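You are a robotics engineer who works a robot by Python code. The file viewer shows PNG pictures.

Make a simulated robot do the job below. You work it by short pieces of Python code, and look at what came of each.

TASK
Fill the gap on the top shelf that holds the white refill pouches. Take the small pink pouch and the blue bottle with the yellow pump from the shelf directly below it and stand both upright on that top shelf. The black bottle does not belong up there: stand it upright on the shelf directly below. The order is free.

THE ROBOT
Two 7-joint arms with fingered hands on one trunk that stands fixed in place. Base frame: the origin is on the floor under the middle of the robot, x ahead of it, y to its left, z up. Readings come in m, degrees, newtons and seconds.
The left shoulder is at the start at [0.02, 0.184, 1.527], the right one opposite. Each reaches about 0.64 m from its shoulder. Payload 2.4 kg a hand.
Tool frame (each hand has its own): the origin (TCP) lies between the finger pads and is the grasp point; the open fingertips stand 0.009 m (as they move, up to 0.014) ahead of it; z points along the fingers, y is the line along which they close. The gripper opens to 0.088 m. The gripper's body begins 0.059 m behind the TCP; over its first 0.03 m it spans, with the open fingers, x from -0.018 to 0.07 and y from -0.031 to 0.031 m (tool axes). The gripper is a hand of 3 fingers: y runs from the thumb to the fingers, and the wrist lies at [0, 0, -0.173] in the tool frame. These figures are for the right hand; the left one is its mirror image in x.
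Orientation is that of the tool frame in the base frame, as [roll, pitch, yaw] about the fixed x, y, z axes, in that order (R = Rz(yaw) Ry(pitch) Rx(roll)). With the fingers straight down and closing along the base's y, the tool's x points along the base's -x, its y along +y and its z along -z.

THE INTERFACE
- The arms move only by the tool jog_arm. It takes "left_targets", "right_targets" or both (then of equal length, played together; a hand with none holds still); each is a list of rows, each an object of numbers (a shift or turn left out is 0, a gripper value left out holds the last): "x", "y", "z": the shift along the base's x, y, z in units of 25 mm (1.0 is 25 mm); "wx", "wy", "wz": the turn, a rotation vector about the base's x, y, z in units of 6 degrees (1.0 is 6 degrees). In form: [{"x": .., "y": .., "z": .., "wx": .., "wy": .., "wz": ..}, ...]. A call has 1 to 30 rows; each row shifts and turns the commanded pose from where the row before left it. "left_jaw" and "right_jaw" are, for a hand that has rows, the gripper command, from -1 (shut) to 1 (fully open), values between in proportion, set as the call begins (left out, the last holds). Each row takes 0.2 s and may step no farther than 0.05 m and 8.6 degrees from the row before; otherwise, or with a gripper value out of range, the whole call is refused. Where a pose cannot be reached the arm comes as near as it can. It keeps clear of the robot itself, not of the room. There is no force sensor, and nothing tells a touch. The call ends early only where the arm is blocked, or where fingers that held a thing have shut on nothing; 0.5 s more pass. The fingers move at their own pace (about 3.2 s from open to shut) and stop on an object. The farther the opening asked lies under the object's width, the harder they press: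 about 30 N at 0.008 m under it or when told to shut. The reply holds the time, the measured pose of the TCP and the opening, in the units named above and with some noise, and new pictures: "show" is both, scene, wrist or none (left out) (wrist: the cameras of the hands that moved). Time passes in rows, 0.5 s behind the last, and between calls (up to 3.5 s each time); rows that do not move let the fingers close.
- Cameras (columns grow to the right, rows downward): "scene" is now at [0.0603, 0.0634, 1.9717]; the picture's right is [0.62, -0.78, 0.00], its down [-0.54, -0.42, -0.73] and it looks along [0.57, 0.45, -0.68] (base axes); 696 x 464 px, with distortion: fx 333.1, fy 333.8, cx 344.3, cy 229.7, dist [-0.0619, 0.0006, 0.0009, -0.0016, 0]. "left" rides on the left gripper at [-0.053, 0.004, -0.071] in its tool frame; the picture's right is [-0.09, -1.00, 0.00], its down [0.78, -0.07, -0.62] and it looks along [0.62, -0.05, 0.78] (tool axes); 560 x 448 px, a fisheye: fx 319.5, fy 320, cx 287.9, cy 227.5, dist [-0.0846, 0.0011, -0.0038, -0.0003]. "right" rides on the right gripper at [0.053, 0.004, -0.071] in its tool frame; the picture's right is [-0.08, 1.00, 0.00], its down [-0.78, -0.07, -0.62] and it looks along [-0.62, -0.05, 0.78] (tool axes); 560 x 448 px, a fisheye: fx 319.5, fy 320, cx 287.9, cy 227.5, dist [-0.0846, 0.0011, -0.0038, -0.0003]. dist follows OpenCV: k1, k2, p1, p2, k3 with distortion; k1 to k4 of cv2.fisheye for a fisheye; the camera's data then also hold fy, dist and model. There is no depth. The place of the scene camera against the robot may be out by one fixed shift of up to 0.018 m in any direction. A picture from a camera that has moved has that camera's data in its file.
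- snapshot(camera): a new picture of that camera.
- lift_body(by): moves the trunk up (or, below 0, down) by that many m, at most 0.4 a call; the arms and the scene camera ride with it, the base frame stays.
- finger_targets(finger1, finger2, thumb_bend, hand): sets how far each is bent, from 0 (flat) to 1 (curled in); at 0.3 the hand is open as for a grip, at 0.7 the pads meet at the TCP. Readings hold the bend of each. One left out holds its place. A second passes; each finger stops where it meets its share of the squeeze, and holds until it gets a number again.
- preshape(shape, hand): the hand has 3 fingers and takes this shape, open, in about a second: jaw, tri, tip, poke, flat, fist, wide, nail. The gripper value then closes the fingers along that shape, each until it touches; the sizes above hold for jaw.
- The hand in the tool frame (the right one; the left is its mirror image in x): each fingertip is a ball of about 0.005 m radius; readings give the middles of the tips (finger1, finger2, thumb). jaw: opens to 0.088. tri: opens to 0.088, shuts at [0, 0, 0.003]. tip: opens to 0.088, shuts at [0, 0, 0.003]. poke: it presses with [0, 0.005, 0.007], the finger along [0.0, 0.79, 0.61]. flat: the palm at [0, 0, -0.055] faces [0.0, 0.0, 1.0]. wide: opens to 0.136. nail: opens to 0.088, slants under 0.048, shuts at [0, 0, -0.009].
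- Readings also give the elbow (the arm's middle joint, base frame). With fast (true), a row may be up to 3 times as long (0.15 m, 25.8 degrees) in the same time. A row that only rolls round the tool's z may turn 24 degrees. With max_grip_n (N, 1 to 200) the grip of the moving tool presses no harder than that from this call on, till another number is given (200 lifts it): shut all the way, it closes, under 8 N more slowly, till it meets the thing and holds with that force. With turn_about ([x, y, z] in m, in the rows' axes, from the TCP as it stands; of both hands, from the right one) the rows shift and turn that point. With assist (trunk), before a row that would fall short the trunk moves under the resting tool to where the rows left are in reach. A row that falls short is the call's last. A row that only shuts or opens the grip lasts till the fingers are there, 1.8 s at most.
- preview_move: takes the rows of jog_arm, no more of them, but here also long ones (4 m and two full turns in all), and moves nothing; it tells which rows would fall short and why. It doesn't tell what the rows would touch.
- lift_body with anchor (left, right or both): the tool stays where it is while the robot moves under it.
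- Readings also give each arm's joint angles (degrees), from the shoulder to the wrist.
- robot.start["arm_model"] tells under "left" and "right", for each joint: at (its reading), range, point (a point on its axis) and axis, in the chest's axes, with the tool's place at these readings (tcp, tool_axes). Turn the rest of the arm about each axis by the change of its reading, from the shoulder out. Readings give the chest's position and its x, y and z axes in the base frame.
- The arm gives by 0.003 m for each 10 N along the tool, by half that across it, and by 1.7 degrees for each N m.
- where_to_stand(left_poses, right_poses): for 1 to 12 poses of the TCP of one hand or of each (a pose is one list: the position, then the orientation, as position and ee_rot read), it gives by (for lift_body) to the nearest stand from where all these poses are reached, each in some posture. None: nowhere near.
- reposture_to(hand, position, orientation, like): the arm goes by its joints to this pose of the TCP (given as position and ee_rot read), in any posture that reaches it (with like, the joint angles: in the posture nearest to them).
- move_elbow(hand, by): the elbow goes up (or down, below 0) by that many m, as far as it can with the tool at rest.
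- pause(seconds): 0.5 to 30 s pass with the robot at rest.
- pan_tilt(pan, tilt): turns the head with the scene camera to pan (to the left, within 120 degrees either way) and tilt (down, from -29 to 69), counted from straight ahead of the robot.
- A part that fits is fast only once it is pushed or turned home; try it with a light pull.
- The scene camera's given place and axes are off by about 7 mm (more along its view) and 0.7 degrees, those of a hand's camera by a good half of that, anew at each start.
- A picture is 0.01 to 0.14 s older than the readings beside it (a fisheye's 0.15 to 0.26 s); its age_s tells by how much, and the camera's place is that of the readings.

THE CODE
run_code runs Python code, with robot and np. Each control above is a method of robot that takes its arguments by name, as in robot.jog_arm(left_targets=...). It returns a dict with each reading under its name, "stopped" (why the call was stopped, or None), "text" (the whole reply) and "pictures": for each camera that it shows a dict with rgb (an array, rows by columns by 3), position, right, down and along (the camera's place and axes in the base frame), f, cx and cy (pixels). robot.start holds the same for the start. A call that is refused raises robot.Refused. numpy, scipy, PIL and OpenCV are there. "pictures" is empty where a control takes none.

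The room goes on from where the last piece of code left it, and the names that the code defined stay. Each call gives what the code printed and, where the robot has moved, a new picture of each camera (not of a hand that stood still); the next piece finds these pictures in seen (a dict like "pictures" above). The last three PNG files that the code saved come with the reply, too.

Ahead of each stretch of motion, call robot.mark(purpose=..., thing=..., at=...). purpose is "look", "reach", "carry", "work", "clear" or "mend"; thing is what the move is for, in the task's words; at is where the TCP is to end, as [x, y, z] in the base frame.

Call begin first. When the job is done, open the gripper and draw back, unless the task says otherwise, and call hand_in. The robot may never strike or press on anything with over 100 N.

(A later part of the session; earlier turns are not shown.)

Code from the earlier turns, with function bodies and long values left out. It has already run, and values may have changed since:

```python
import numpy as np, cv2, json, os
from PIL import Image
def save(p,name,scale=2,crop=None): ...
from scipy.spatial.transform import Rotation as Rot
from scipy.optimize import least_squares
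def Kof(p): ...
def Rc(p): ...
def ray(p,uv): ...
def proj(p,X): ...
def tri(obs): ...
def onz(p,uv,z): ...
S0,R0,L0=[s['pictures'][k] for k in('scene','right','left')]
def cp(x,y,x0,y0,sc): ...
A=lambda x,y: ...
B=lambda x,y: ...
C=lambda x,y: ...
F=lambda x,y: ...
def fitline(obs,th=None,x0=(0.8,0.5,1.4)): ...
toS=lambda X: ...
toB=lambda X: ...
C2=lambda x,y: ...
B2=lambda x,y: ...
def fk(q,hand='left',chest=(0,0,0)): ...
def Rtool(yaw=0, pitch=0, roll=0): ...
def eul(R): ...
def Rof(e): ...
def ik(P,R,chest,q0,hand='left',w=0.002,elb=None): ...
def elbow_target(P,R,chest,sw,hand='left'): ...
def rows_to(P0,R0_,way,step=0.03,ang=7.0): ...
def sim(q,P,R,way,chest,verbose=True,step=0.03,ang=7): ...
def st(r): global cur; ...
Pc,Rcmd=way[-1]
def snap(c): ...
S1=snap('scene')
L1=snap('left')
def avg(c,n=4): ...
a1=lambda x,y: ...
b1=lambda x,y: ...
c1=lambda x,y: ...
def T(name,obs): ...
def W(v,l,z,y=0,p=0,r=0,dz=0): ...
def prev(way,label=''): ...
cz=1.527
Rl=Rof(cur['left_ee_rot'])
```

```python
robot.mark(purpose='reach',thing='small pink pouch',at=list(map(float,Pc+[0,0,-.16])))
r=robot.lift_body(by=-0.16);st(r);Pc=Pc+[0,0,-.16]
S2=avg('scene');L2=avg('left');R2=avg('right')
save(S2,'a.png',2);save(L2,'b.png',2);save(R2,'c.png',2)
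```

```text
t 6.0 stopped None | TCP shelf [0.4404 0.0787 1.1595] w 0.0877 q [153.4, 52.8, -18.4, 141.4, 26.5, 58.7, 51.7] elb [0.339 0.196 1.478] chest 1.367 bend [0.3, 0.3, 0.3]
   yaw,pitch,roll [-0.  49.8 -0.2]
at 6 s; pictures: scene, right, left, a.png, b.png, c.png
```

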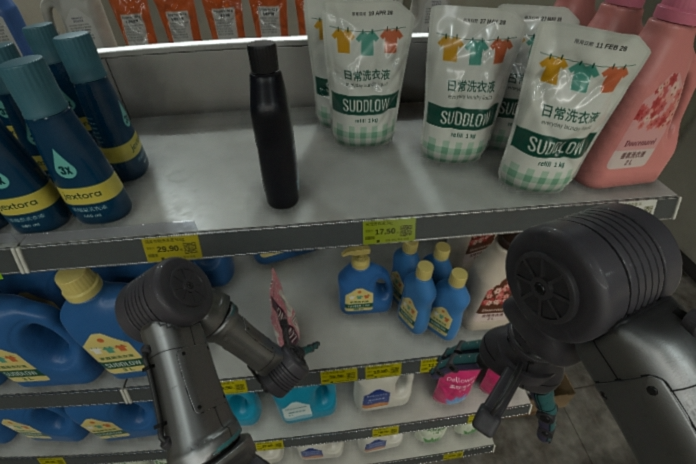

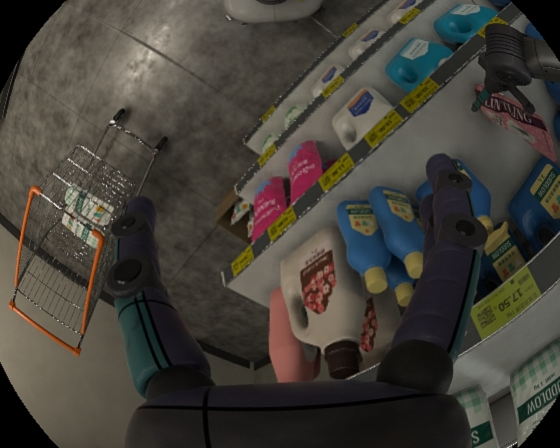

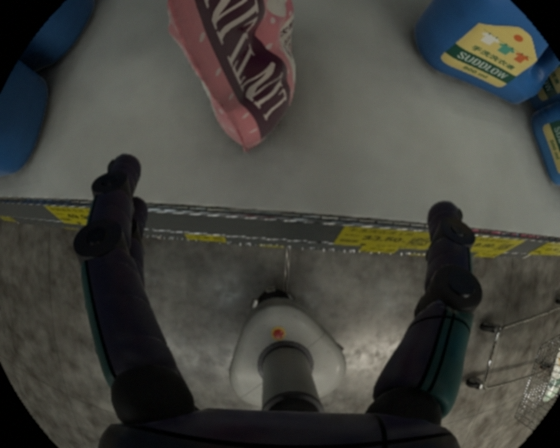

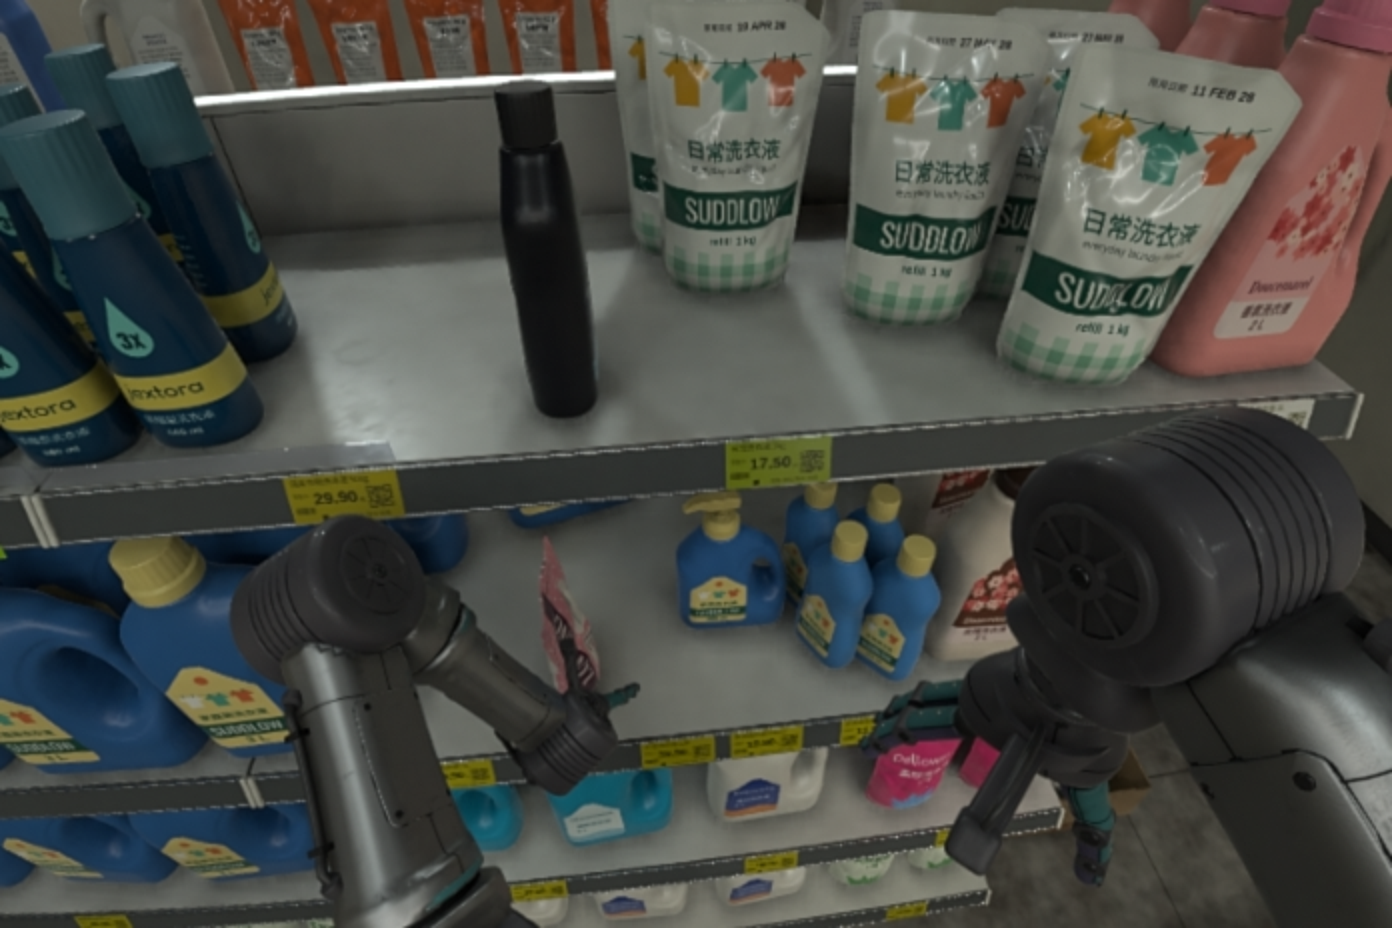

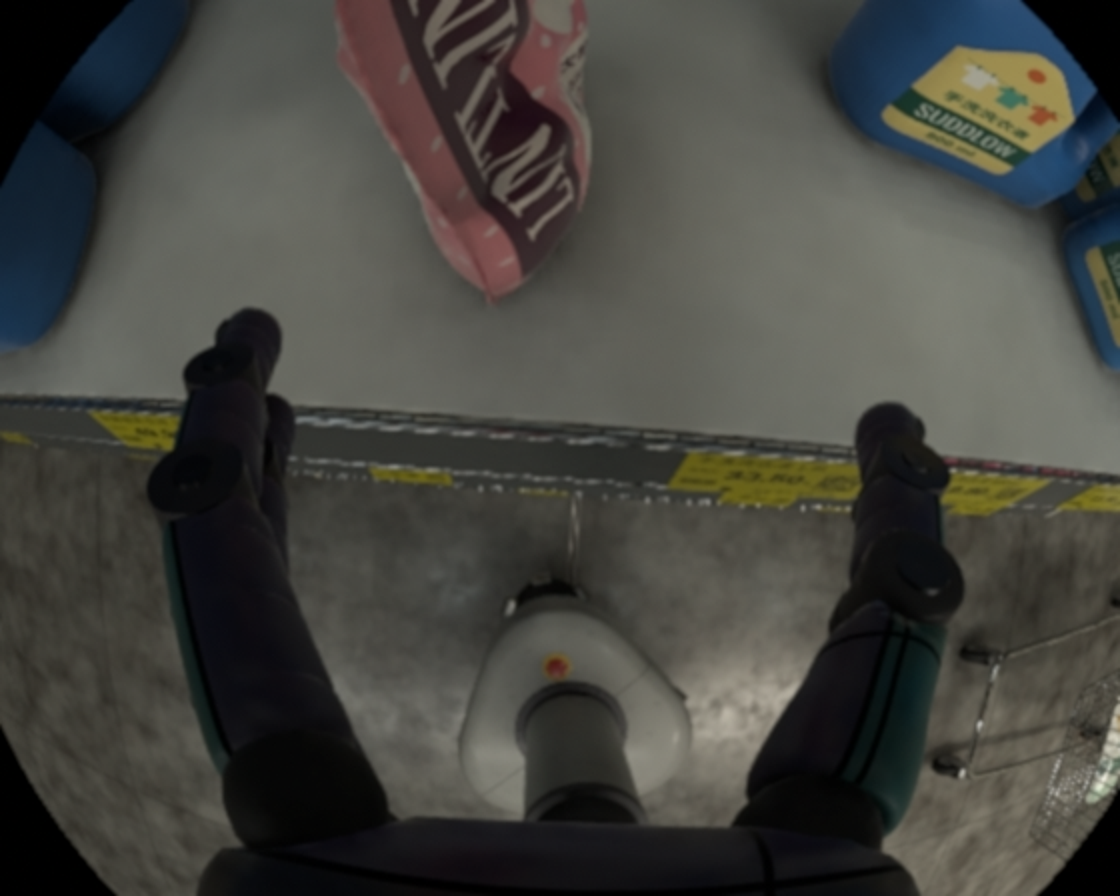

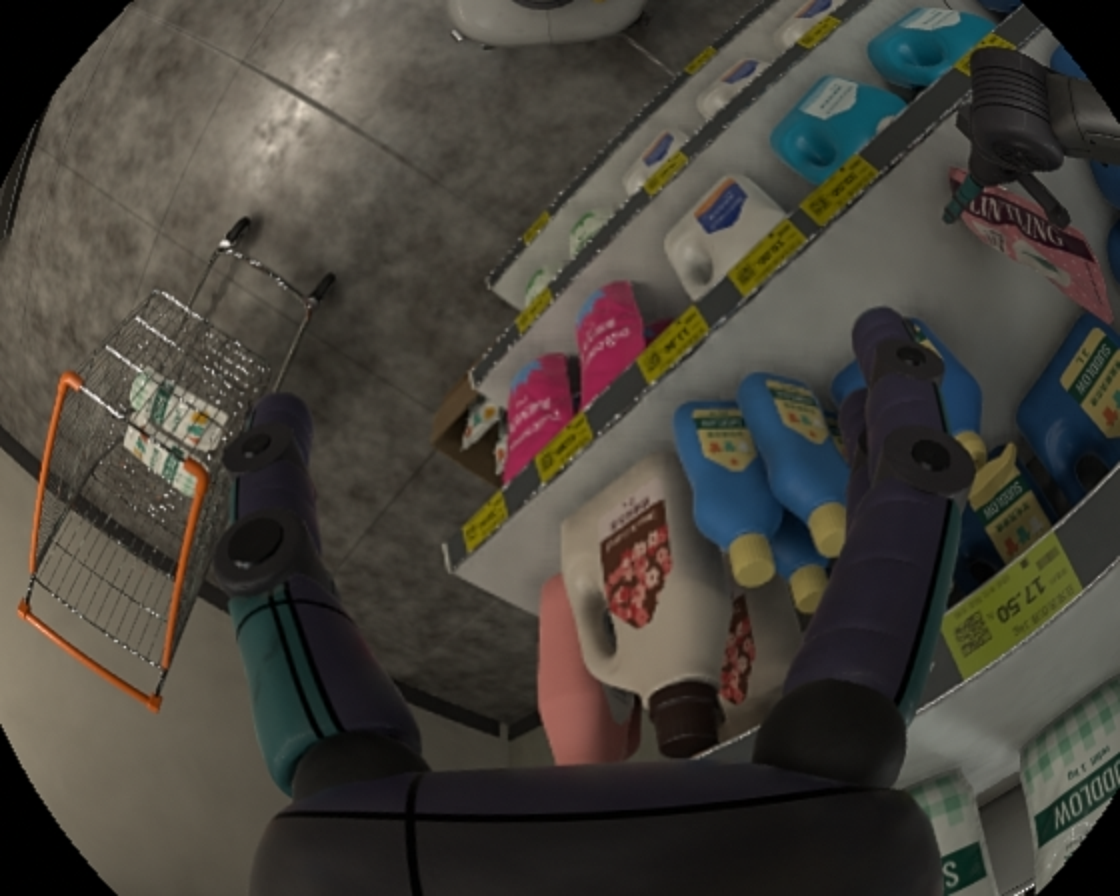

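```python
def sv(p,name,sc,crop,gamma=0.75):
    im=(255*(p['rgb']/255.)**gamma).astype(np.uint8);save(im,name,sc,crop)
sv(S2,'a.png',4,(110,190,470,400))
sv(R2,'b.png',6,(360,60,560,260))
sv(S2,'c.png',5,(80,25,320,270))
```

```text
at 6 s; pictures: a.png, b.png, c.png
```

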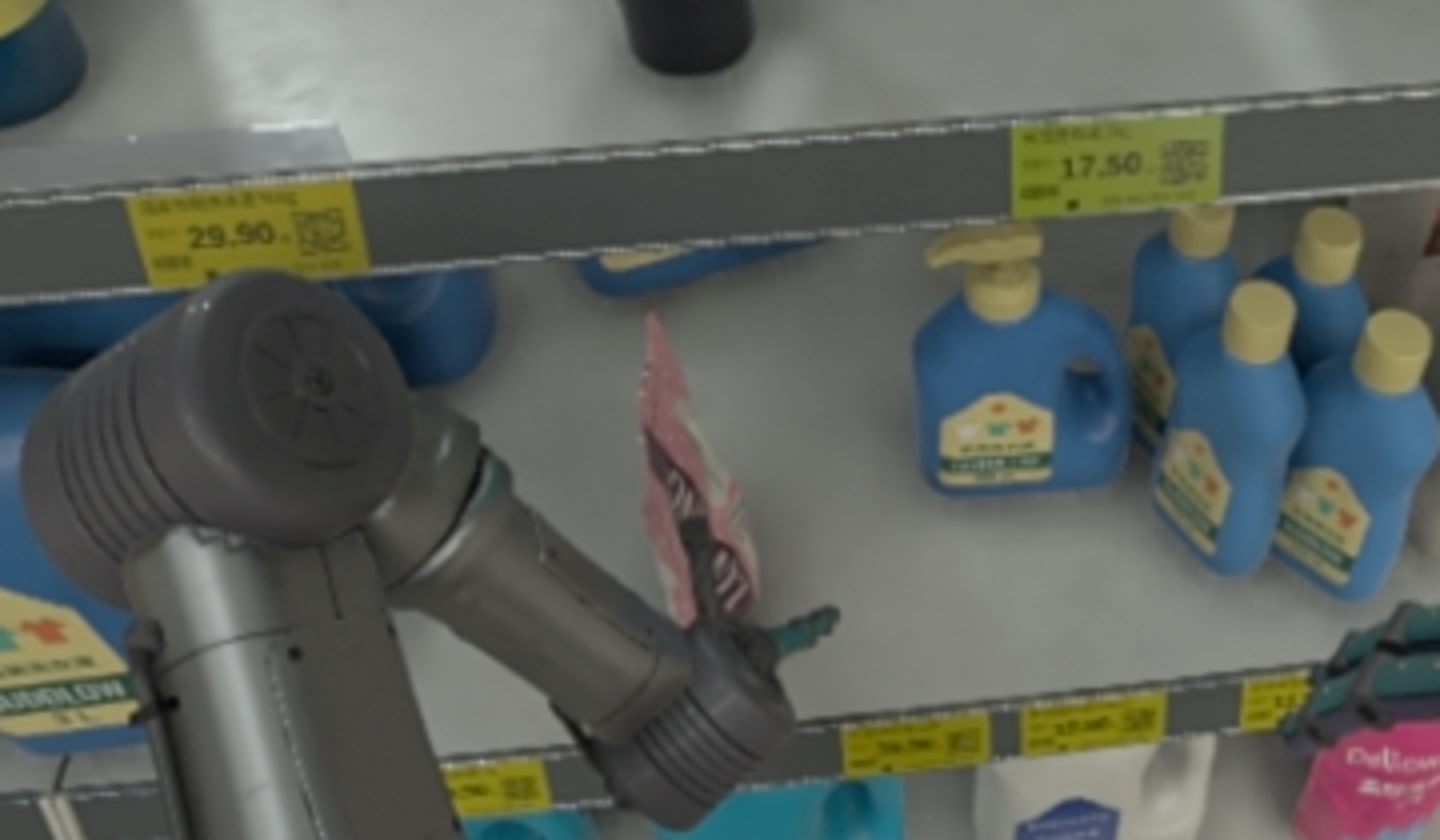

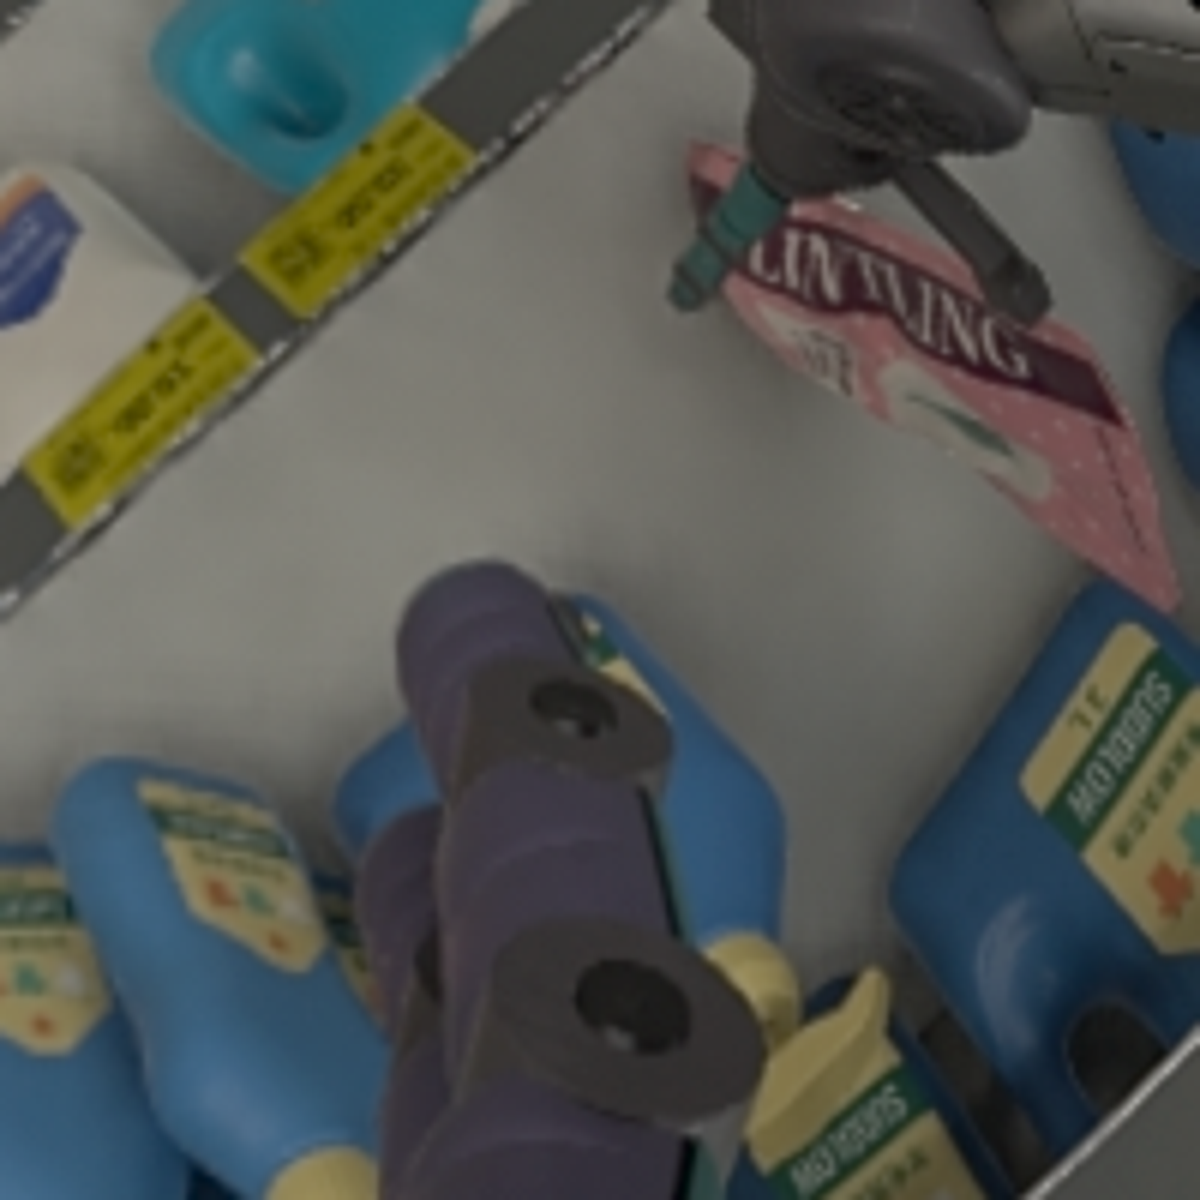

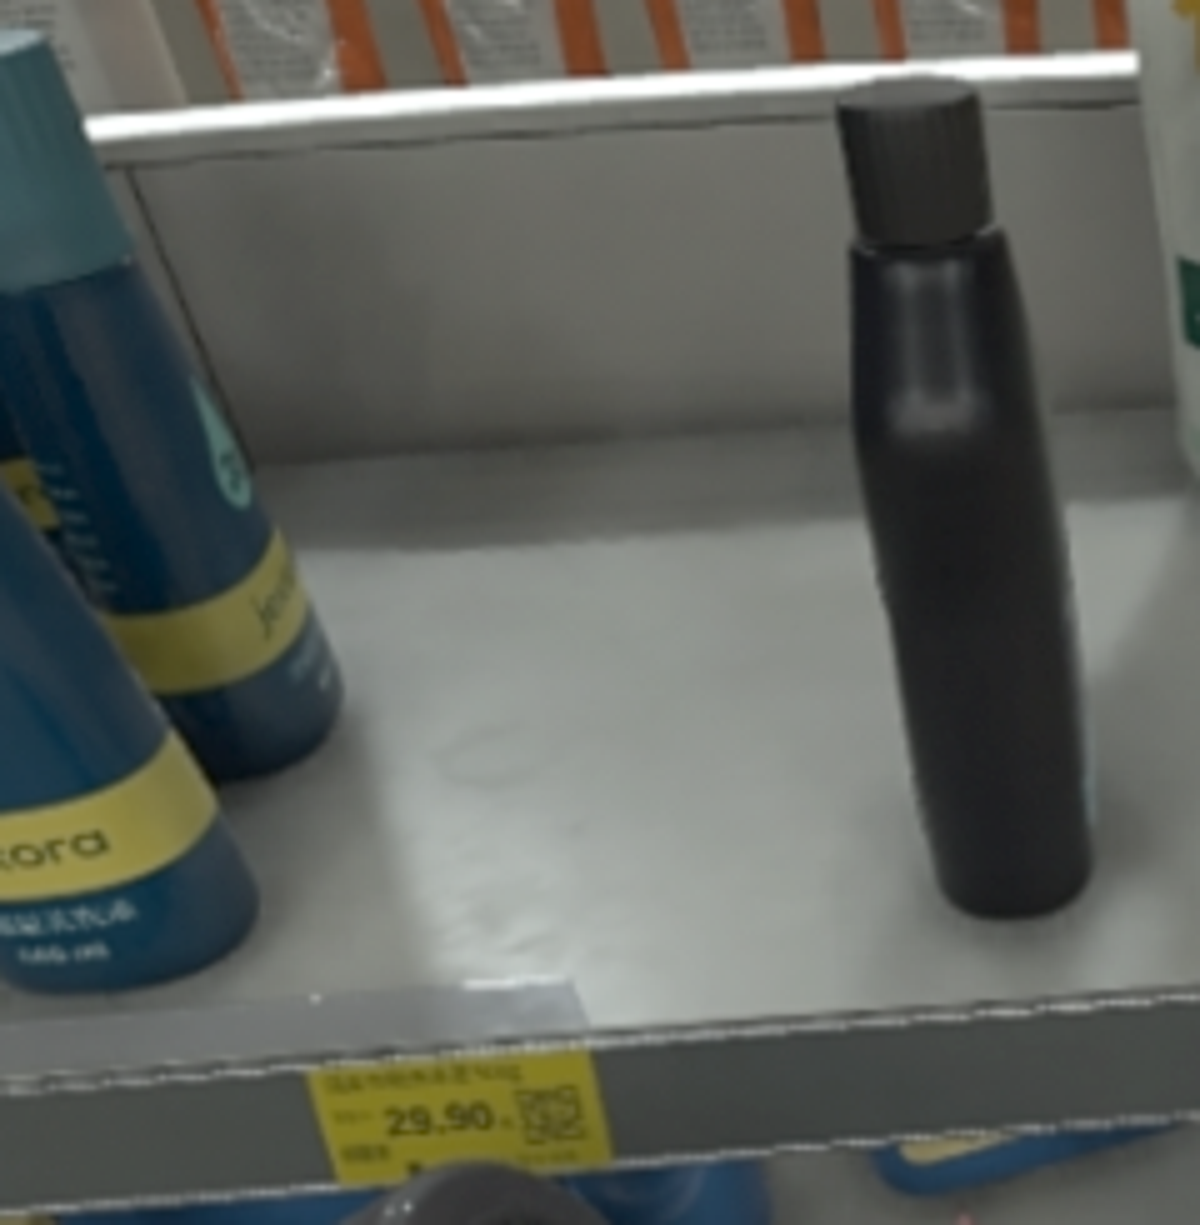

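```python
for p,n in [(S0,'s'),(S1,'s'),(S2,'s'),(L0,'l'),(L1,'l'),(L2,'l'),(R0,'r'),(R2,'r')]: p['cam']=n
a2=lambda x,y:cp(x,y,110,190,4);b2=lambda x,y:cp(x,y,360,60,6);c2=lambda x,y:cp(x,y,80,25,5)
s1a=lambda x,y:cp(x,y,240,135,6);s1b=lambda x,y:cp(x,y,325,290,8)
OBS={
'A tl':[(S0,A(176,668)),(S2,a2(842,731)),(R0,B(600,282)),(R2,b2(474,157)),(L0,C(930,172)),(L1,F(628,456)),(L2,F(687,452))],
'A tr':[(S0,A(303,657)),(S2,a2(988,713)),(R0,B(505,368)),(R2,b2(300,318)),(L0,C(1055,88)),(L1,F(764,463))],
'A bl':[(S0,A(177,708)),(S2,a2(845,776)),(R0,B(572,258)),(R2,b2(415,106)),(L1,F(619,478)),(L2,F(668,487))],
'B tl':[(S0,A(332,654)),(S2,a2(1022,708)),(R0,B(481,392)),(R2,b2(260,356)),(L0,C(1085,72)),(L1,F(788,465))],
'B tr':[(S0,A(460,636)),(S2,a2(1165,692)),(R0,B(388,484)),(R2,b2(72,528)),(L2,F(1049,480))],
'Z tr':[(S1,F(514,807)),(S2,a2(544,761)),(R0,B(775,122)),(L1,F(346,437)),(L0,C(703,362))],
'Z tl':[(R0,B(848,65)),(L0,C(590,455)),(L2,F(90,411))],
'top tl':[(S0,A(322,207)),(S2,a2(1012,126)),(R0,B(912,836)),(R2,F(1083,590))],
'top bl':[(S0,A(322,278)),(S2,a2(1012,218)),(R0,B(852,748)),(R2,F(1052,533))],
'top tr':[(S0,A(497,195)),(S2,a2(1223,113)),(R2,F(963,679))],
'29 tl':[(S0,F(353,597)),(S2,a2(127,197))],
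'29 tr':[(S2,a2(352,181)),(L0,C(345,598))],
'29 br':[(S2,a2(370,270)),(L0,C(410,585))],
'p near bottom':[(L1,a1(378,915)),(R0,b1(172,175)),(L2,F(492,303)),(R2,b2(692,143))],
'p near top':[(L1,a1(200,730)),(R0,b1(645,332)),(R2,b2(1085,335))],
'p far top':[(L1,a1(308,-5)),(R0,b1(868,748)),(R2,b2(1176,615)),(S2,a2(652,310)),(S1,F(564,617))],
'p band far':[(L1,a1(218,428)),(R0,b1(735,468)),(R2,b2(1124,426)),(S2,a2(645,426))],
'p band near':[(L1,a1(218,642)),(R0,b1(665,372)),(R2,b2(1094,364))],
'pump dot':[(L1,c1(421,497)),(L2,F(1037,76)),(S1,s1b(263,288)),(S2,a2(998,408))],
'pump green':[(L1,c1(385,535)),(L2,F(1012,98)),(R0,B(672,600)),(S1,s1b(263,322)),(S2,a2(998,429))],
'pump red':[(L1,c1(452,550)),(L2,F(1042,116)),(R0,B(650,622)),(S1,s1b(315,318)),(S2,a2(1029,425))],
'nozzle':[(L1,c1(465,75)),(R2,b2(876,968)),(S2,a2(928,259))],
'nb dot':[(L1,c1(817,795)),(R2,b2(278,942)),(S1,s1b(615,367))],
'black cap top':[(S1,s1a(226,92)),(S2,c2(907,92))],
'black base front':[(S1,s1a(318,812)),(S2,c2(1015,918))],
}
KNOWN=[(R2,b2(686,292),np.array(cur['left_position'])+Rof(cur['left_ee_rot'])@np.array(cur['left_fingertips'][2])),
       (S2,a2(828,617),np.array(cur['left_position'])+Rof(cur['left_ee_rot'])@np.array(cur['left_fingertips'][2]))]
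OFF={k:np.zeros(6) for k in 'slr'}
def corr(p,off=None):
    o=(off or OFF)[p['cam']];R=Rc(p);q=dict(p);q['position']=p['position']+R@o[:3];R=R@Rot.from_rotvec(o[3:]).as_matrix()
    q['right'],q['down'],q['along']=R.T;return q
def BA():
    global OFF
    names=list(OBS);X0=np.array([tri(OBS[n])[0] for n in names])
    sig=np.r_[[.012]*3,[.012]*3,[.003]*3,[.007]*3,[.003]*3,[.008]*3]
    def res(x,det=False):
        off=dict(zip('slr',x[:18].reshape(3,6)));X=x[18:].reshape(-1,3);o=[x[:18]/sig];cache={};d={}
        def g(p):
            if id(p) not in cache:cache[id(p)]=corr(p,off)
            return cache[id(p)]
        for n,Xi in zip(names,X):
            e=np.concatenate([(proj(g(p),Xi)[0]-uv)/.7 for p,uv in OBS[n]]);o.append(e);d[n]=np.abs(e).max()*.7
        for p,uv,Xk in KNOWN:o.append((proj(g(p),Xk)[0]-uv)/1.5)
        return d if det else np.concatenate(o)
    r=least_squares(res,np.r_[np.zeros(18),X0.ravel()],loss='soft_l1',x_scale=.01)
    OFF=dict(zip('slr',r.x[:18].reshape(3,6)));d=res(r.x,True)
    for k in OFF:print(k,OFF[k][:3],np.degrees(OFF[k][3:]))
    for n,X in zip(names,r.x[18:].reshape(-1,3)):print(n,toS(X),round(d[n],1))
BA()
```

```text
s [-0.007  -0.0021  0.0006] [ 0.2126 -0.1028  0.3547]
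l [-0.0018  0.0013 -0.0074] [-1.334  -0.2299 -0.3146]
r [ 0.0005  0.0016 -0.007 ] [-0.0762  0.793   0.6088]
A tl [0.4389 0.0335 1.029 ] 0.8
A tr [ 0.4397 -0.0546  1.0292] 0.6
A bl [0.4248 0.0342 1.0005] 1.0
B tl [ 0.4401 -0.0743  1.0272] 1.2
B tr [ 0.4396 -0.1622  1.0299] 0.8
Z tr [0.4376 0.209  1.032 ] 1.6
Z tl [0.4387 0.2973 1.031 ] 0.4
top tl [ 0.4935 -0.063   1.4511] 0.7
top bl [ 0.479  -0.0627  1.4127] 0.8
top tr [ 0.4935 -0.1523  1.4494] 0.3
29 tl [0.4943 0.2926 1.4498] 0.0
29 tr [0.4941 0.202  1.448 ] 0.9
29 br [0.4803 0.2057 1.4124] 1.1
p near bottom [0.486  0.1075 1.0378] 1.0
p near top [0.4751 0.1158 1.2517] 1.0
p far top [0.5932 0.1202 1.244 ] 0.8
p band far [0.5135 0.1195 1.248 ] 0.7
p band near [0.4855 0.1152 1.251 ] 1.1
pump dot [ 0.585  -0.0789  1.134 ] 1.1
pump green [ 0.5833 -0.0788  1.1134] 1.1
pump red [ 0.5837 -0.098   1.1134] 1.4
nozzle [ 0.6177 -0.0391  1.2431] 1.9
nb dot [ 0.5367 -0.193   1.1423] 0.6
black cap top [0.5811 0.0664 1.7013] 0.0
black base front [0.5344 0.0677 1.4575] 0.3
at 6 s; pictures: none, as the robot has not moved
```

```python
tips=np.array(cur['left_position'])+np.array(cur['left_fingertips'])@Rof(cur['left_ee_rot']).T
print(proj(L2,tips),proj(corr(L2),tips))
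im=cv2.resize((255*(L2['rgb']/255.)**.6).astype(np.uint8),None,fx=3,fy=3,interpolation=cv2.INTER_CUBIC)
for t in tips:
    for p,c in((L2,(255,0,0)),(corr(L2),(0,255,0))):
        uv=proj(p,t)[0];cv2.circle(im,tuple(((uv+.5)*3).astype(int)),int(3*320*.005/np.linalg.norm(t-p['position'])),c,1)
Image.fromarray(im[350:850,200:1550]).save('a.png')
for n in ['A tl','A bl','p near bottom','pump dot','pump green']:
    for c in 'slr':
        o=[(p,uv) for p,uv in OBS[n] if p['cam']==c and p is not L0]
        if len(o)>1:T(n+' '+c,o)
```

```text
[[127.6861 175.0484]
 [136.7404 220.281 ]
 [442.24   220.0241]] [[144.6137 166.7468]
 [151.8488 209.4317]
 [438.448  211.0076]]
A tl s [0.4405 0.0234 1.0078] [0.0007 0.0007]
A tl l [0.4482 0.0273 1.0042] [0.0017 0.0017]
A tl r [0.4165 0.0161 1.0527] [0.0012 0.0012]
A bl s [0.4188 0.0241 0.9932] [0.0001 0.0001]
A bl l [0.4339 0.0311 0.9916] [0.0017 0.0017]
A bl r [0.4084 0.0188 1.0143] [0.001 0.001]
p near bottom l [0.5052 0.1081 0.9855] [0.0012 0.0012]
p near bottom r [0.4639 0.0881 1.0544] [0.0004 0.0004]
pump dot s [ 0.5786 -0.0872  1.1334] [0.0001 0.0001]
pump dot l [ 0.5947 -0.0862  1.1264] [0.0022 0.0022]
pump green s [ 0.5754 -0.0873  1.1157] [0.0001 0.0001]
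pump green l [ 0.5946 -0.0876  1.1037] [0.0019 0.0019]
at 6 s; pictures: a.png
```

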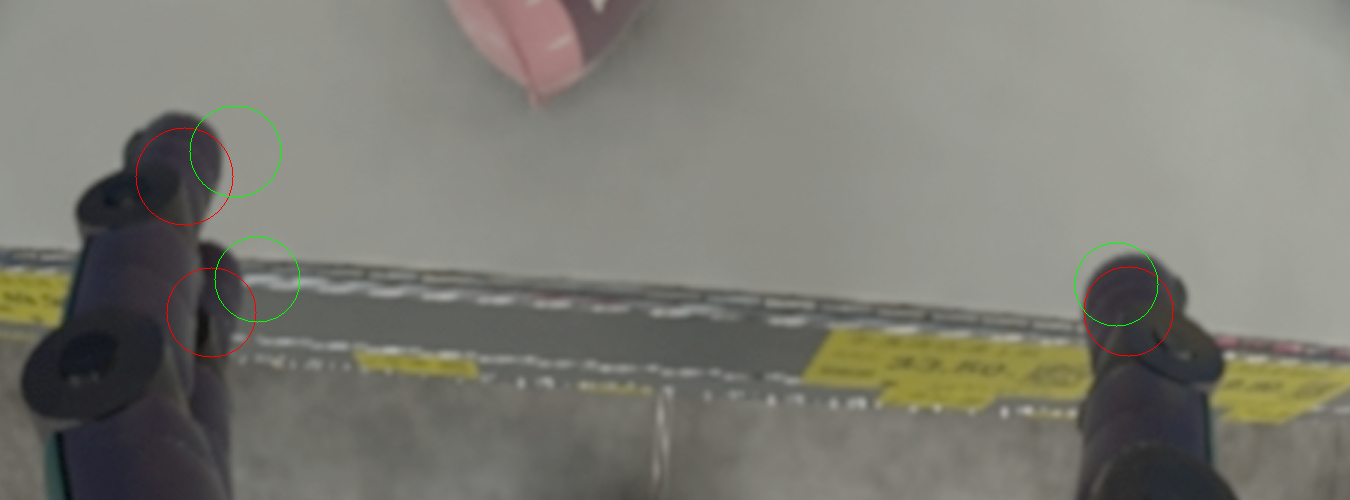

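```python
def go(way,purpose=None,thing=None,step=0.025,ang=6.0,check=True,**kw):
    global Pc,Rcmd
    rows=rows_to(Pc,Rcmd,way,step,ang)
    if check:
        t=robot.preview_move(left_targets=rows)['text']
        if 'every row is in reach' not in t: print('NOT MOVED',t);return None
    if purpose: robot.mark(purpose=purpose,thing=thing,at=list(map(float,way[-1][0])))
    r=robot.jog_arm(left_targets=rows,**kw);st(r)
    Pc,Rcmd=np.array(way[-1][0]),way[-1][1]
    if r['stopped'] or np.linalg.norm(np.array(r['left_position'])-Pc)>.006: print(r['text'])
    return r
go([W(.455,.114,1.135,0,7)],'reach','small pink pouch')
L3=avg('left');L3['cam']='l';R3=avg('right');R3['cam']='r';S3=avg('scene');S3['cam']='s';cur3=cur
sv(L3,'a.png',2,None);sv(R3,'b.png',6,(360,20,560,220));sv(S3,'c.png',4,(110,190,470,440))
```

```text
t 7.9 stopped None | TCP shelf [0.4529 0.112  1.1347] w 0.0877 q [91.2, 62.5, 11.6, 127.0, -17.2, 114.5, 67.5] elb [0.372 0.186 1.343] chest 1.367 bend [0.3, 0.3, 0.3]
   yaw,pitch,roll [ 0.1  6.8 -0. ]
at 8 s; pictures: scene, left, a.png, b.png, c.png
```

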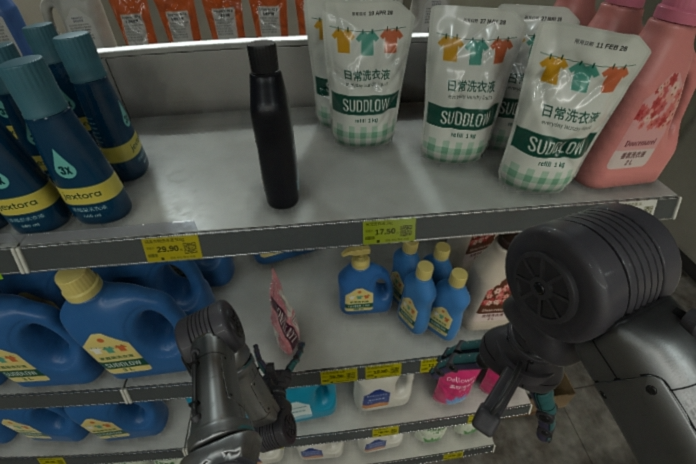

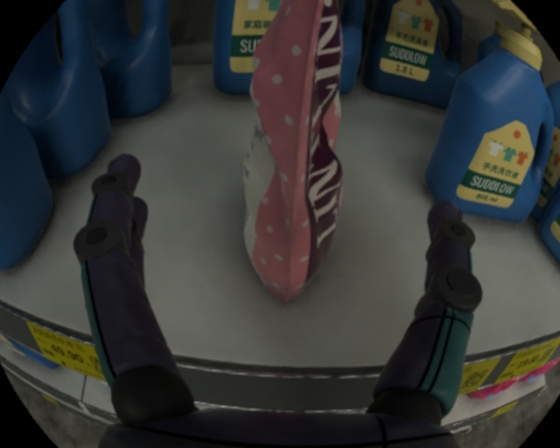

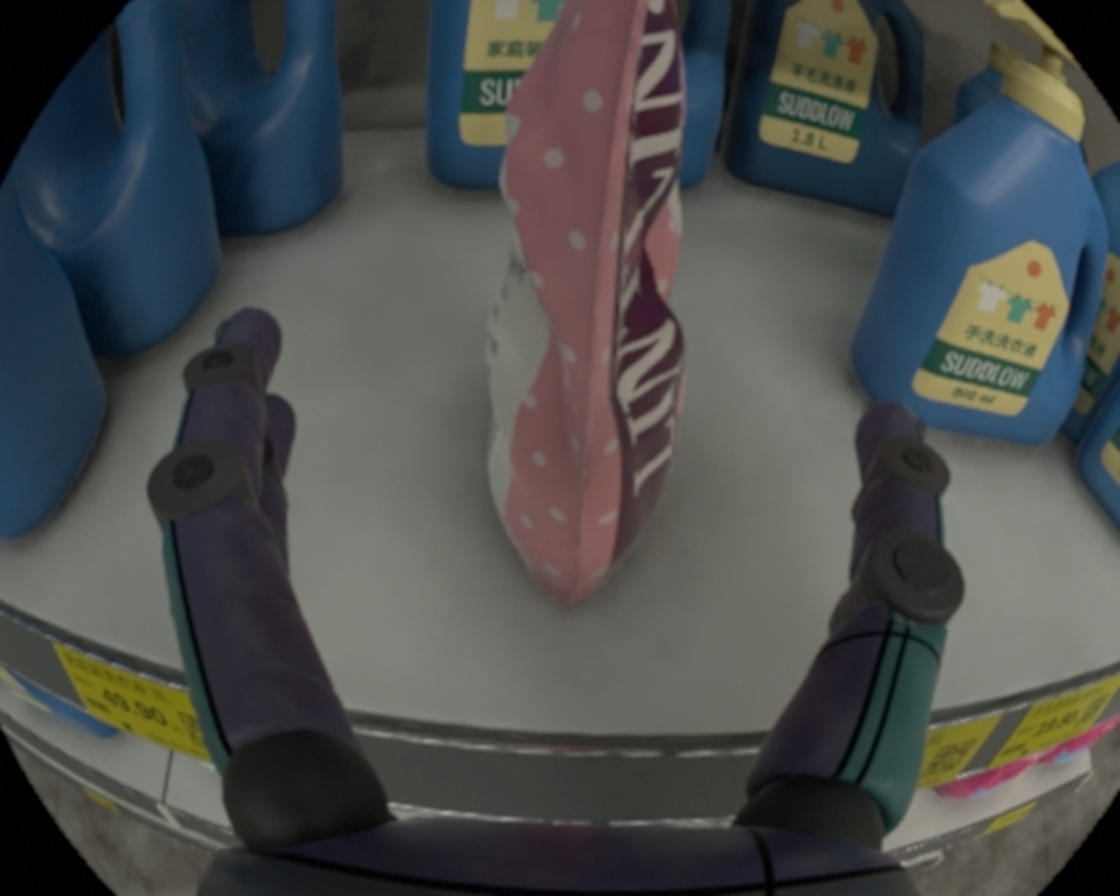

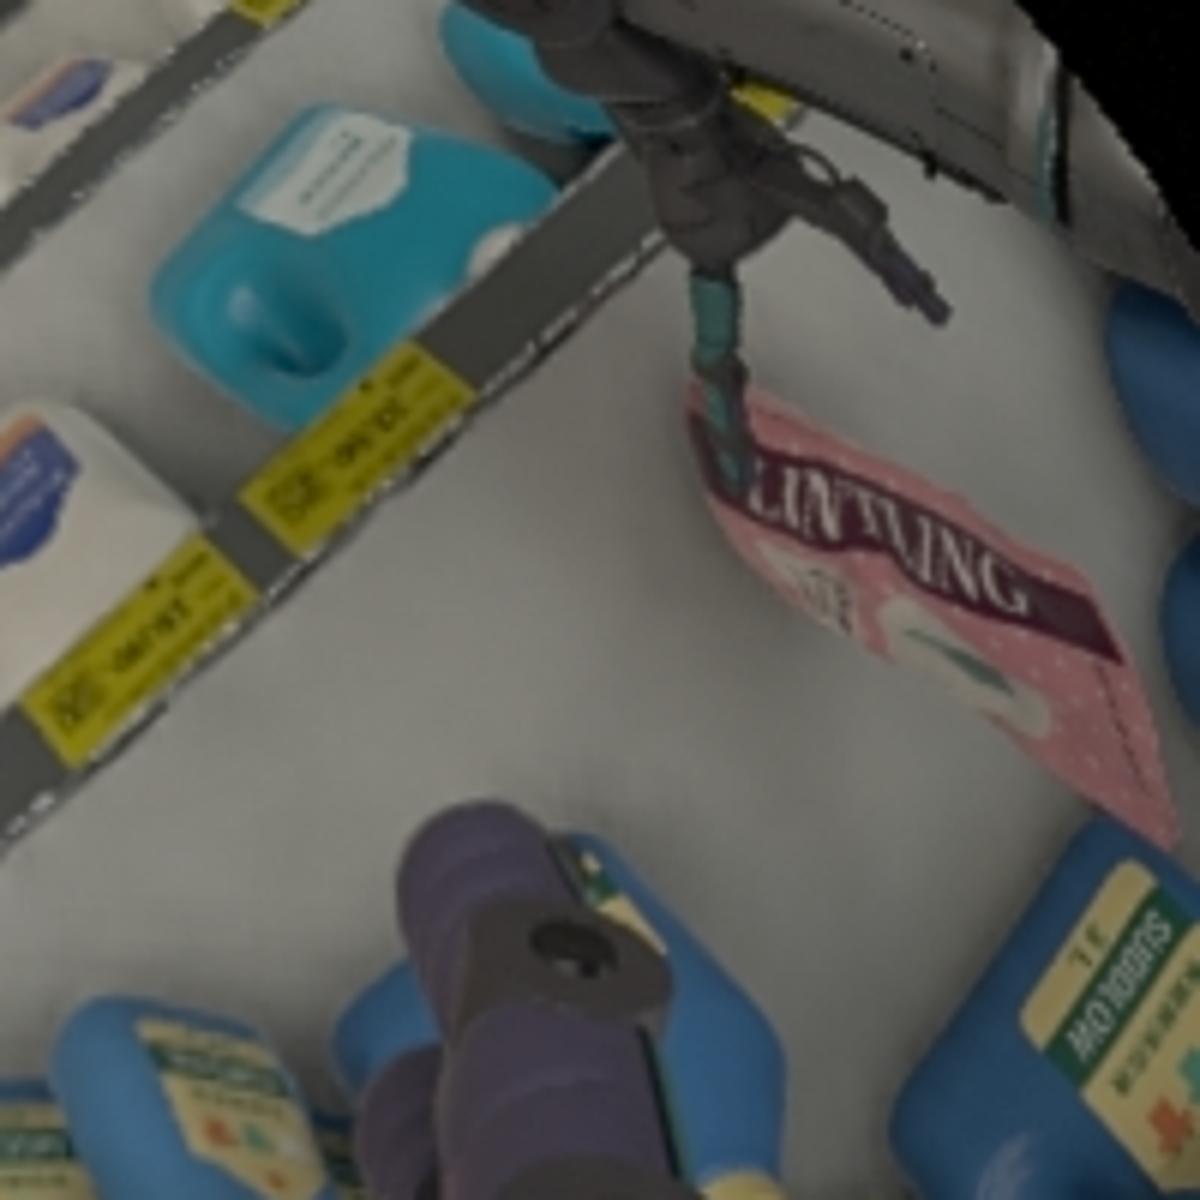

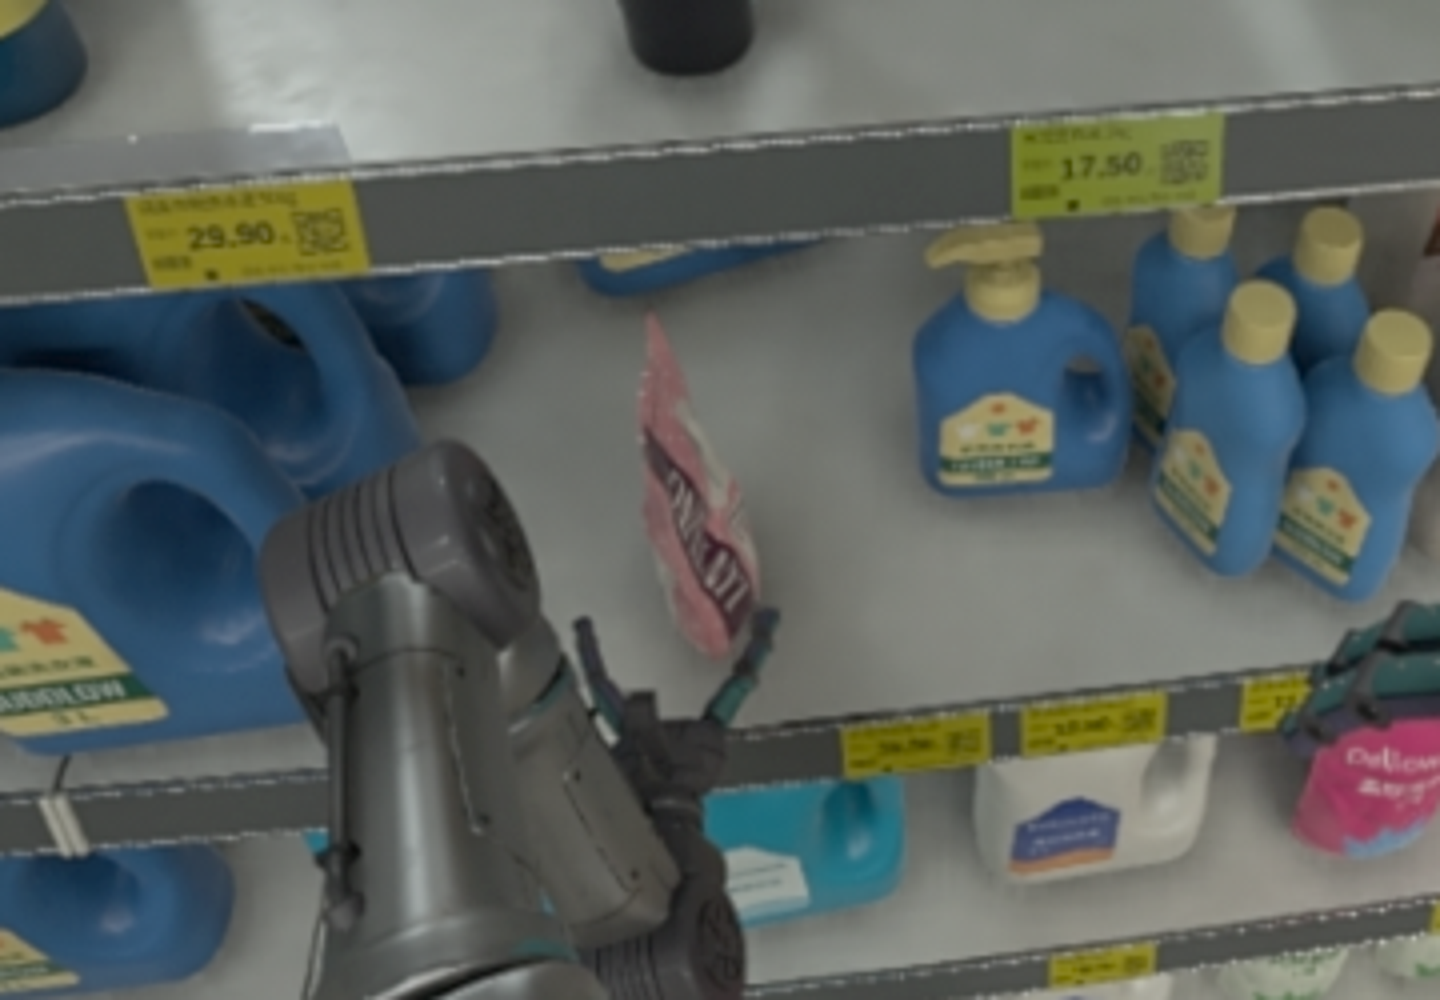

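```python
b3=lambda x,y:cp(x,y,360,20,6)
OBS['A tr'].append((L3,F(1002,712)));OBS['B tl'].append((L3,F(1032,704)));OBS['Z tl'].append((L3,F(53,644)))
OBS['p near bottom']+= [(L3,F(572,607)),(S3,a2(716,662))]
OBS['pump dot'].append((L3,F(1034,268)));OBS['pump green'].append((L3,F(1019,308)));OBS['pump red'].append((L3,F(1043,316)))
OBS['nozzle'].append((L3,F(986,3)))
def tipsof(r): return np.array(r['left_position'])+np.array(r['left_fingertips'])@Rof(r['left_ee_rot']).T
t3=tipsof(cur3)
KNOWN=[(p,uv,X,1.5) for p,uv,X in KNOWN[:2]]+[(R3,b3(733,480),t3[2],1.5),(R3,b3(938,314),t3[0],1.5),(S3,a2(768,617),t3[2],1.5),(S3,a2(581,626),t3[0],1.5),
  (L3,(124.5,169.5),t3[0],3),(L3,(133,211.5),t3[1],3),(L3,(443,216.5),t3[2],3)]
def BA():
    global OFF,PTS
    names=list(OBS);X0=np.array([tri(OBS[n])[0] for n in names])
    pics=list({id(p):p for n in names for p,_ in OBS[n]}.values());pics+= [k[0] for k in KNOWN if not any(k[0] is p for p in pics)]
    pics=list({id(p):p for p in pics}.values());npx=len(pics)
    sig=np.r_[[.012]*3,[.012]*3,[.003]*3,[.007]*3,[.003]*3,[.008]*3,np.tile([.0007]*3+[.002]*3,npx)];n0=len(sig)
    per=[[(i,uv) for i,n in enumerate(names) for q,uv in OBS[n] if q is p] for p in pics]
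    def res(x,det=False):
        off=dict(zip('slr',x[:18].reshape(3,6)));po=x[18:n0].reshape(-1,6);X=x[n0:].reshape(-1,3);o=[x[:n0]/sig];d=np.zeros(len(names))
        for p,pp,ob in zip(pics,po,per):
            g=corr(p,{p['cam']:off[p['cam']]+pp})
            if ob:
                idx=[i for i,_ in ob];e=(proj(g,X[idx])-np.array([uv for _,uv in ob]));o.append(e.ravel()/.7);d[idx]=np.maximum(d[idx],np.abs(e).max(1))
            for q,uv,Xk,sg in KNOWN:
                if q is p:o.append((proj(g,Xk)[0]-uv)/sg)
        return d if det else np.concatenate(o)
    r=least_squares(res,np.r_[np.zeros(n0),X0.ravel()],x_scale=.01)
    OFF=dict(zip('slr',r.x[:18].reshape(3,6)));d=res(r.x,True)
    sd=np.sqrt(np.diag(np.linalg.inv(r.jac.T@r.jac)))[n0:].reshape(-1,3)
    print('cost',2*r.cost,len(r.fun)-len(r.x))
    for k in OFF:print(k,OFF[k][:3],np.degrees(OFF[k][3:]))
    PTS={n:toS(X) for n,X in zip(names,r.x[n0:].reshape(-1,3))}
    for i,n in enumerate(names):print(n,PTS[n],round(d[i],1),'sdz',round(sd[i,2],4))
BA()
```

```text
cost 88.1320322915665 157
s [-0.0038  0.0001  0.0068] [ 0.1459 -0.2319 -0.1747]
l [0.0009 0.0029 0.0016] [-0.4135 -0.0608 -0.616 ]
r [ 0.001   0.002  -0.0022] [-0.2488  0.6101  0.1089]
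A tl [0.4423 0.029  1.0172] 0.7 sdz 0.0024
A tr [ 0.4436 -0.0596  1.018 ] 0.6 sdz 0.0016
A bl [0.4283 0.0293 0.9876] 0.8 sdz 0.0027
B tl [ 0.4436 -0.0791  1.0179] 1.1 sdz 0.0017
B tr [ 0.4443 -0.1684  1.0194] 0.7 sdz 0.0021
Z tr [0.4394 0.2052 1.0204] 1.4 sdz 0.004
Z tl [0.4398 0.2937 1.0216] 0.5 sdz 0.0025
top tl [ 0.4961 -0.065   1.4456] 0.6 sdz 0.0025
top bl [ 0.4811 -0.065   1.4075] 0.5 sdz 0.0027
top tr [ 0.4957 -0.154   1.4448] 0.3 sdz 0.0026
29 tl [0.4932 0.2897 1.4431] 0.0 sdz 0.0073
29 tr [0.4906 0.1982 1.4446] 0.6 sdz 0.0024
29 br [0.4775 0.2013 1.409 ] 1.0 sdz 0.0025
p near bottom [0.4895 0.1041 1.0249] 0.6 sdz 0.002
p near top [0.4735 0.1113 1.2473] 0.5 sdz 0.0026
p far top [0.5941 0.1173 1.2357] 0.7 sdz 0.0042
p band far [0.5107 0.1149 1.2446] 0.3 sdz 0.0033
p band near [0.4835 0.1108 1.2468] 0.5 sdz 0.0027
pump dot [ 0.5878 -0.0826  1.1265] 0.5 sdz 0.0013
pump green [ 0.5865 -0.0827  1.1055] 0.5 sdz 0.0014
pump red [ 0.5872 -0.1021  1.1055] 0.5 sdz 0.0014
nozzle [ 0.6179 -0.0413  1.2369] 1.4 sdz 0.0012
nb dot [ 0.5397 -0.1977  1.1343] 0.2 sdz 0.0023
black cap top [0.5802 0.0654 1.6953] 0.2 sdz 0.003
black base front [0.5318 0.0649 1.4543] 0.0 sdz 0.0074
at 8 s; pictures: none, as the robot has not moved
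```

```python
def onS(p,uv,ax,val):
    o,d=ray(corr(p),uv);o=toS(o);d=toS(d);return o+d*(val-o[ax])/d[ax]
print('near edge',[onS(R3,b3(*q),1,l) for q,l in [((692,383),.104),((760,392),.105),((850,440),.107),((940,490),.108),((1010,540),.109),((1083,572),.111)]])
print('far edge',[onS(R3,b3(*q),1,l) for q,l in [((1176,852),.117),((1080,795),.116),((990,718),.114)]])
print('sil L3 at v=.53')
for a,b in [((512,110),(686,110)),((503,190),(682,200)),((508,270),(676,280)),((488,340),(686,350)),((489,450),(678,450))]:
    print(onS(L3,F(*a),0,.525),onS(L3,F(*b),0,.525))
```

```text
near edge [array([0.4906, 0.104 , 1.0268]), array([0.4737, 0.105 , 1.0856]), array([0.4754, 0.107 , 1.1345]), array([0.4746, 0.108 , 1.1818]), array([0.4786, 0.109 , 1.2128]), array([0.4727, 0.111 , 1.2482])]
far edge [array([0.5938, 0.117 , 1.2377]), array([0.6129, 0.116 , 1.1753]), array([0.6089, 0.114 , 1.1233])]
sil L3 at v=.53
[0.525  0.1295 1.1578] [0.525  0.0922 1.1621]
[0.525  0.1305 1.1376] [0.525  0.0896 1.1395]
[0.525  0.1284 1.116 ] [0.525  0.0873 1.1176]
[0.525  0.1331 1.0943] [0.525  0.0808 1.0967]
[0.525  0.1328 1.0532] [0.525  0.0756 1.0596]
at 8 s; pictures: none, as the robot has not moved
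```

```python
r=go([W(.49,.111,1.135,1,6),W(.525,.110,1.135,2,3)],'reach','small pink pouch',step=0.015,left_jaw=0.55,max_grip_n=25)
if r and not r['stopped']:
    L4=snap('left');L4['cam']='l';sv(L4,'a.png',2,None)
    r=robot.jog_arm(left_targets=[{'x':0}],left_jaw=-1);st(r);print(r['left_fingertips'])
    R4=snap('right');R4['cam']='r';sv(R4,'b.png',6,(360,20,560,220))
```

```text
t 9.6 stopped None | TCP shelf [0.524  0.106  1.1336] w 0.0667 q [93.8, 61.0, 14.8, 110.2, -12.6, 100.7, 68.5] elb [0.376 0.176 1.35 ] chest 1.367 bend [0.39, 0.39, 0.4]
   yaw,pitch,roll [ 1.9  2.9 -0.1]
t 13.9 stopped None | TCP shelf [0.5243 0.1062 1.1332] w 0.0059 q [93.5, 60.9, 14.9, 110.0, -12.6, 101.0, 68.6] elb [0.376 0.176 1.348] chest 1.3669 bend [0.73, 0.72, 0.64]
   yaw,pitch,roll [ 2.   2.8 -0.1]
[[-0.0084, 0.0001, 0.0029], [0.0082, 0.001, 0.0034], [0.0008, -0.0063, -0.0017]]
at 14 s; pictures: scene, left, a.png, b.png
```

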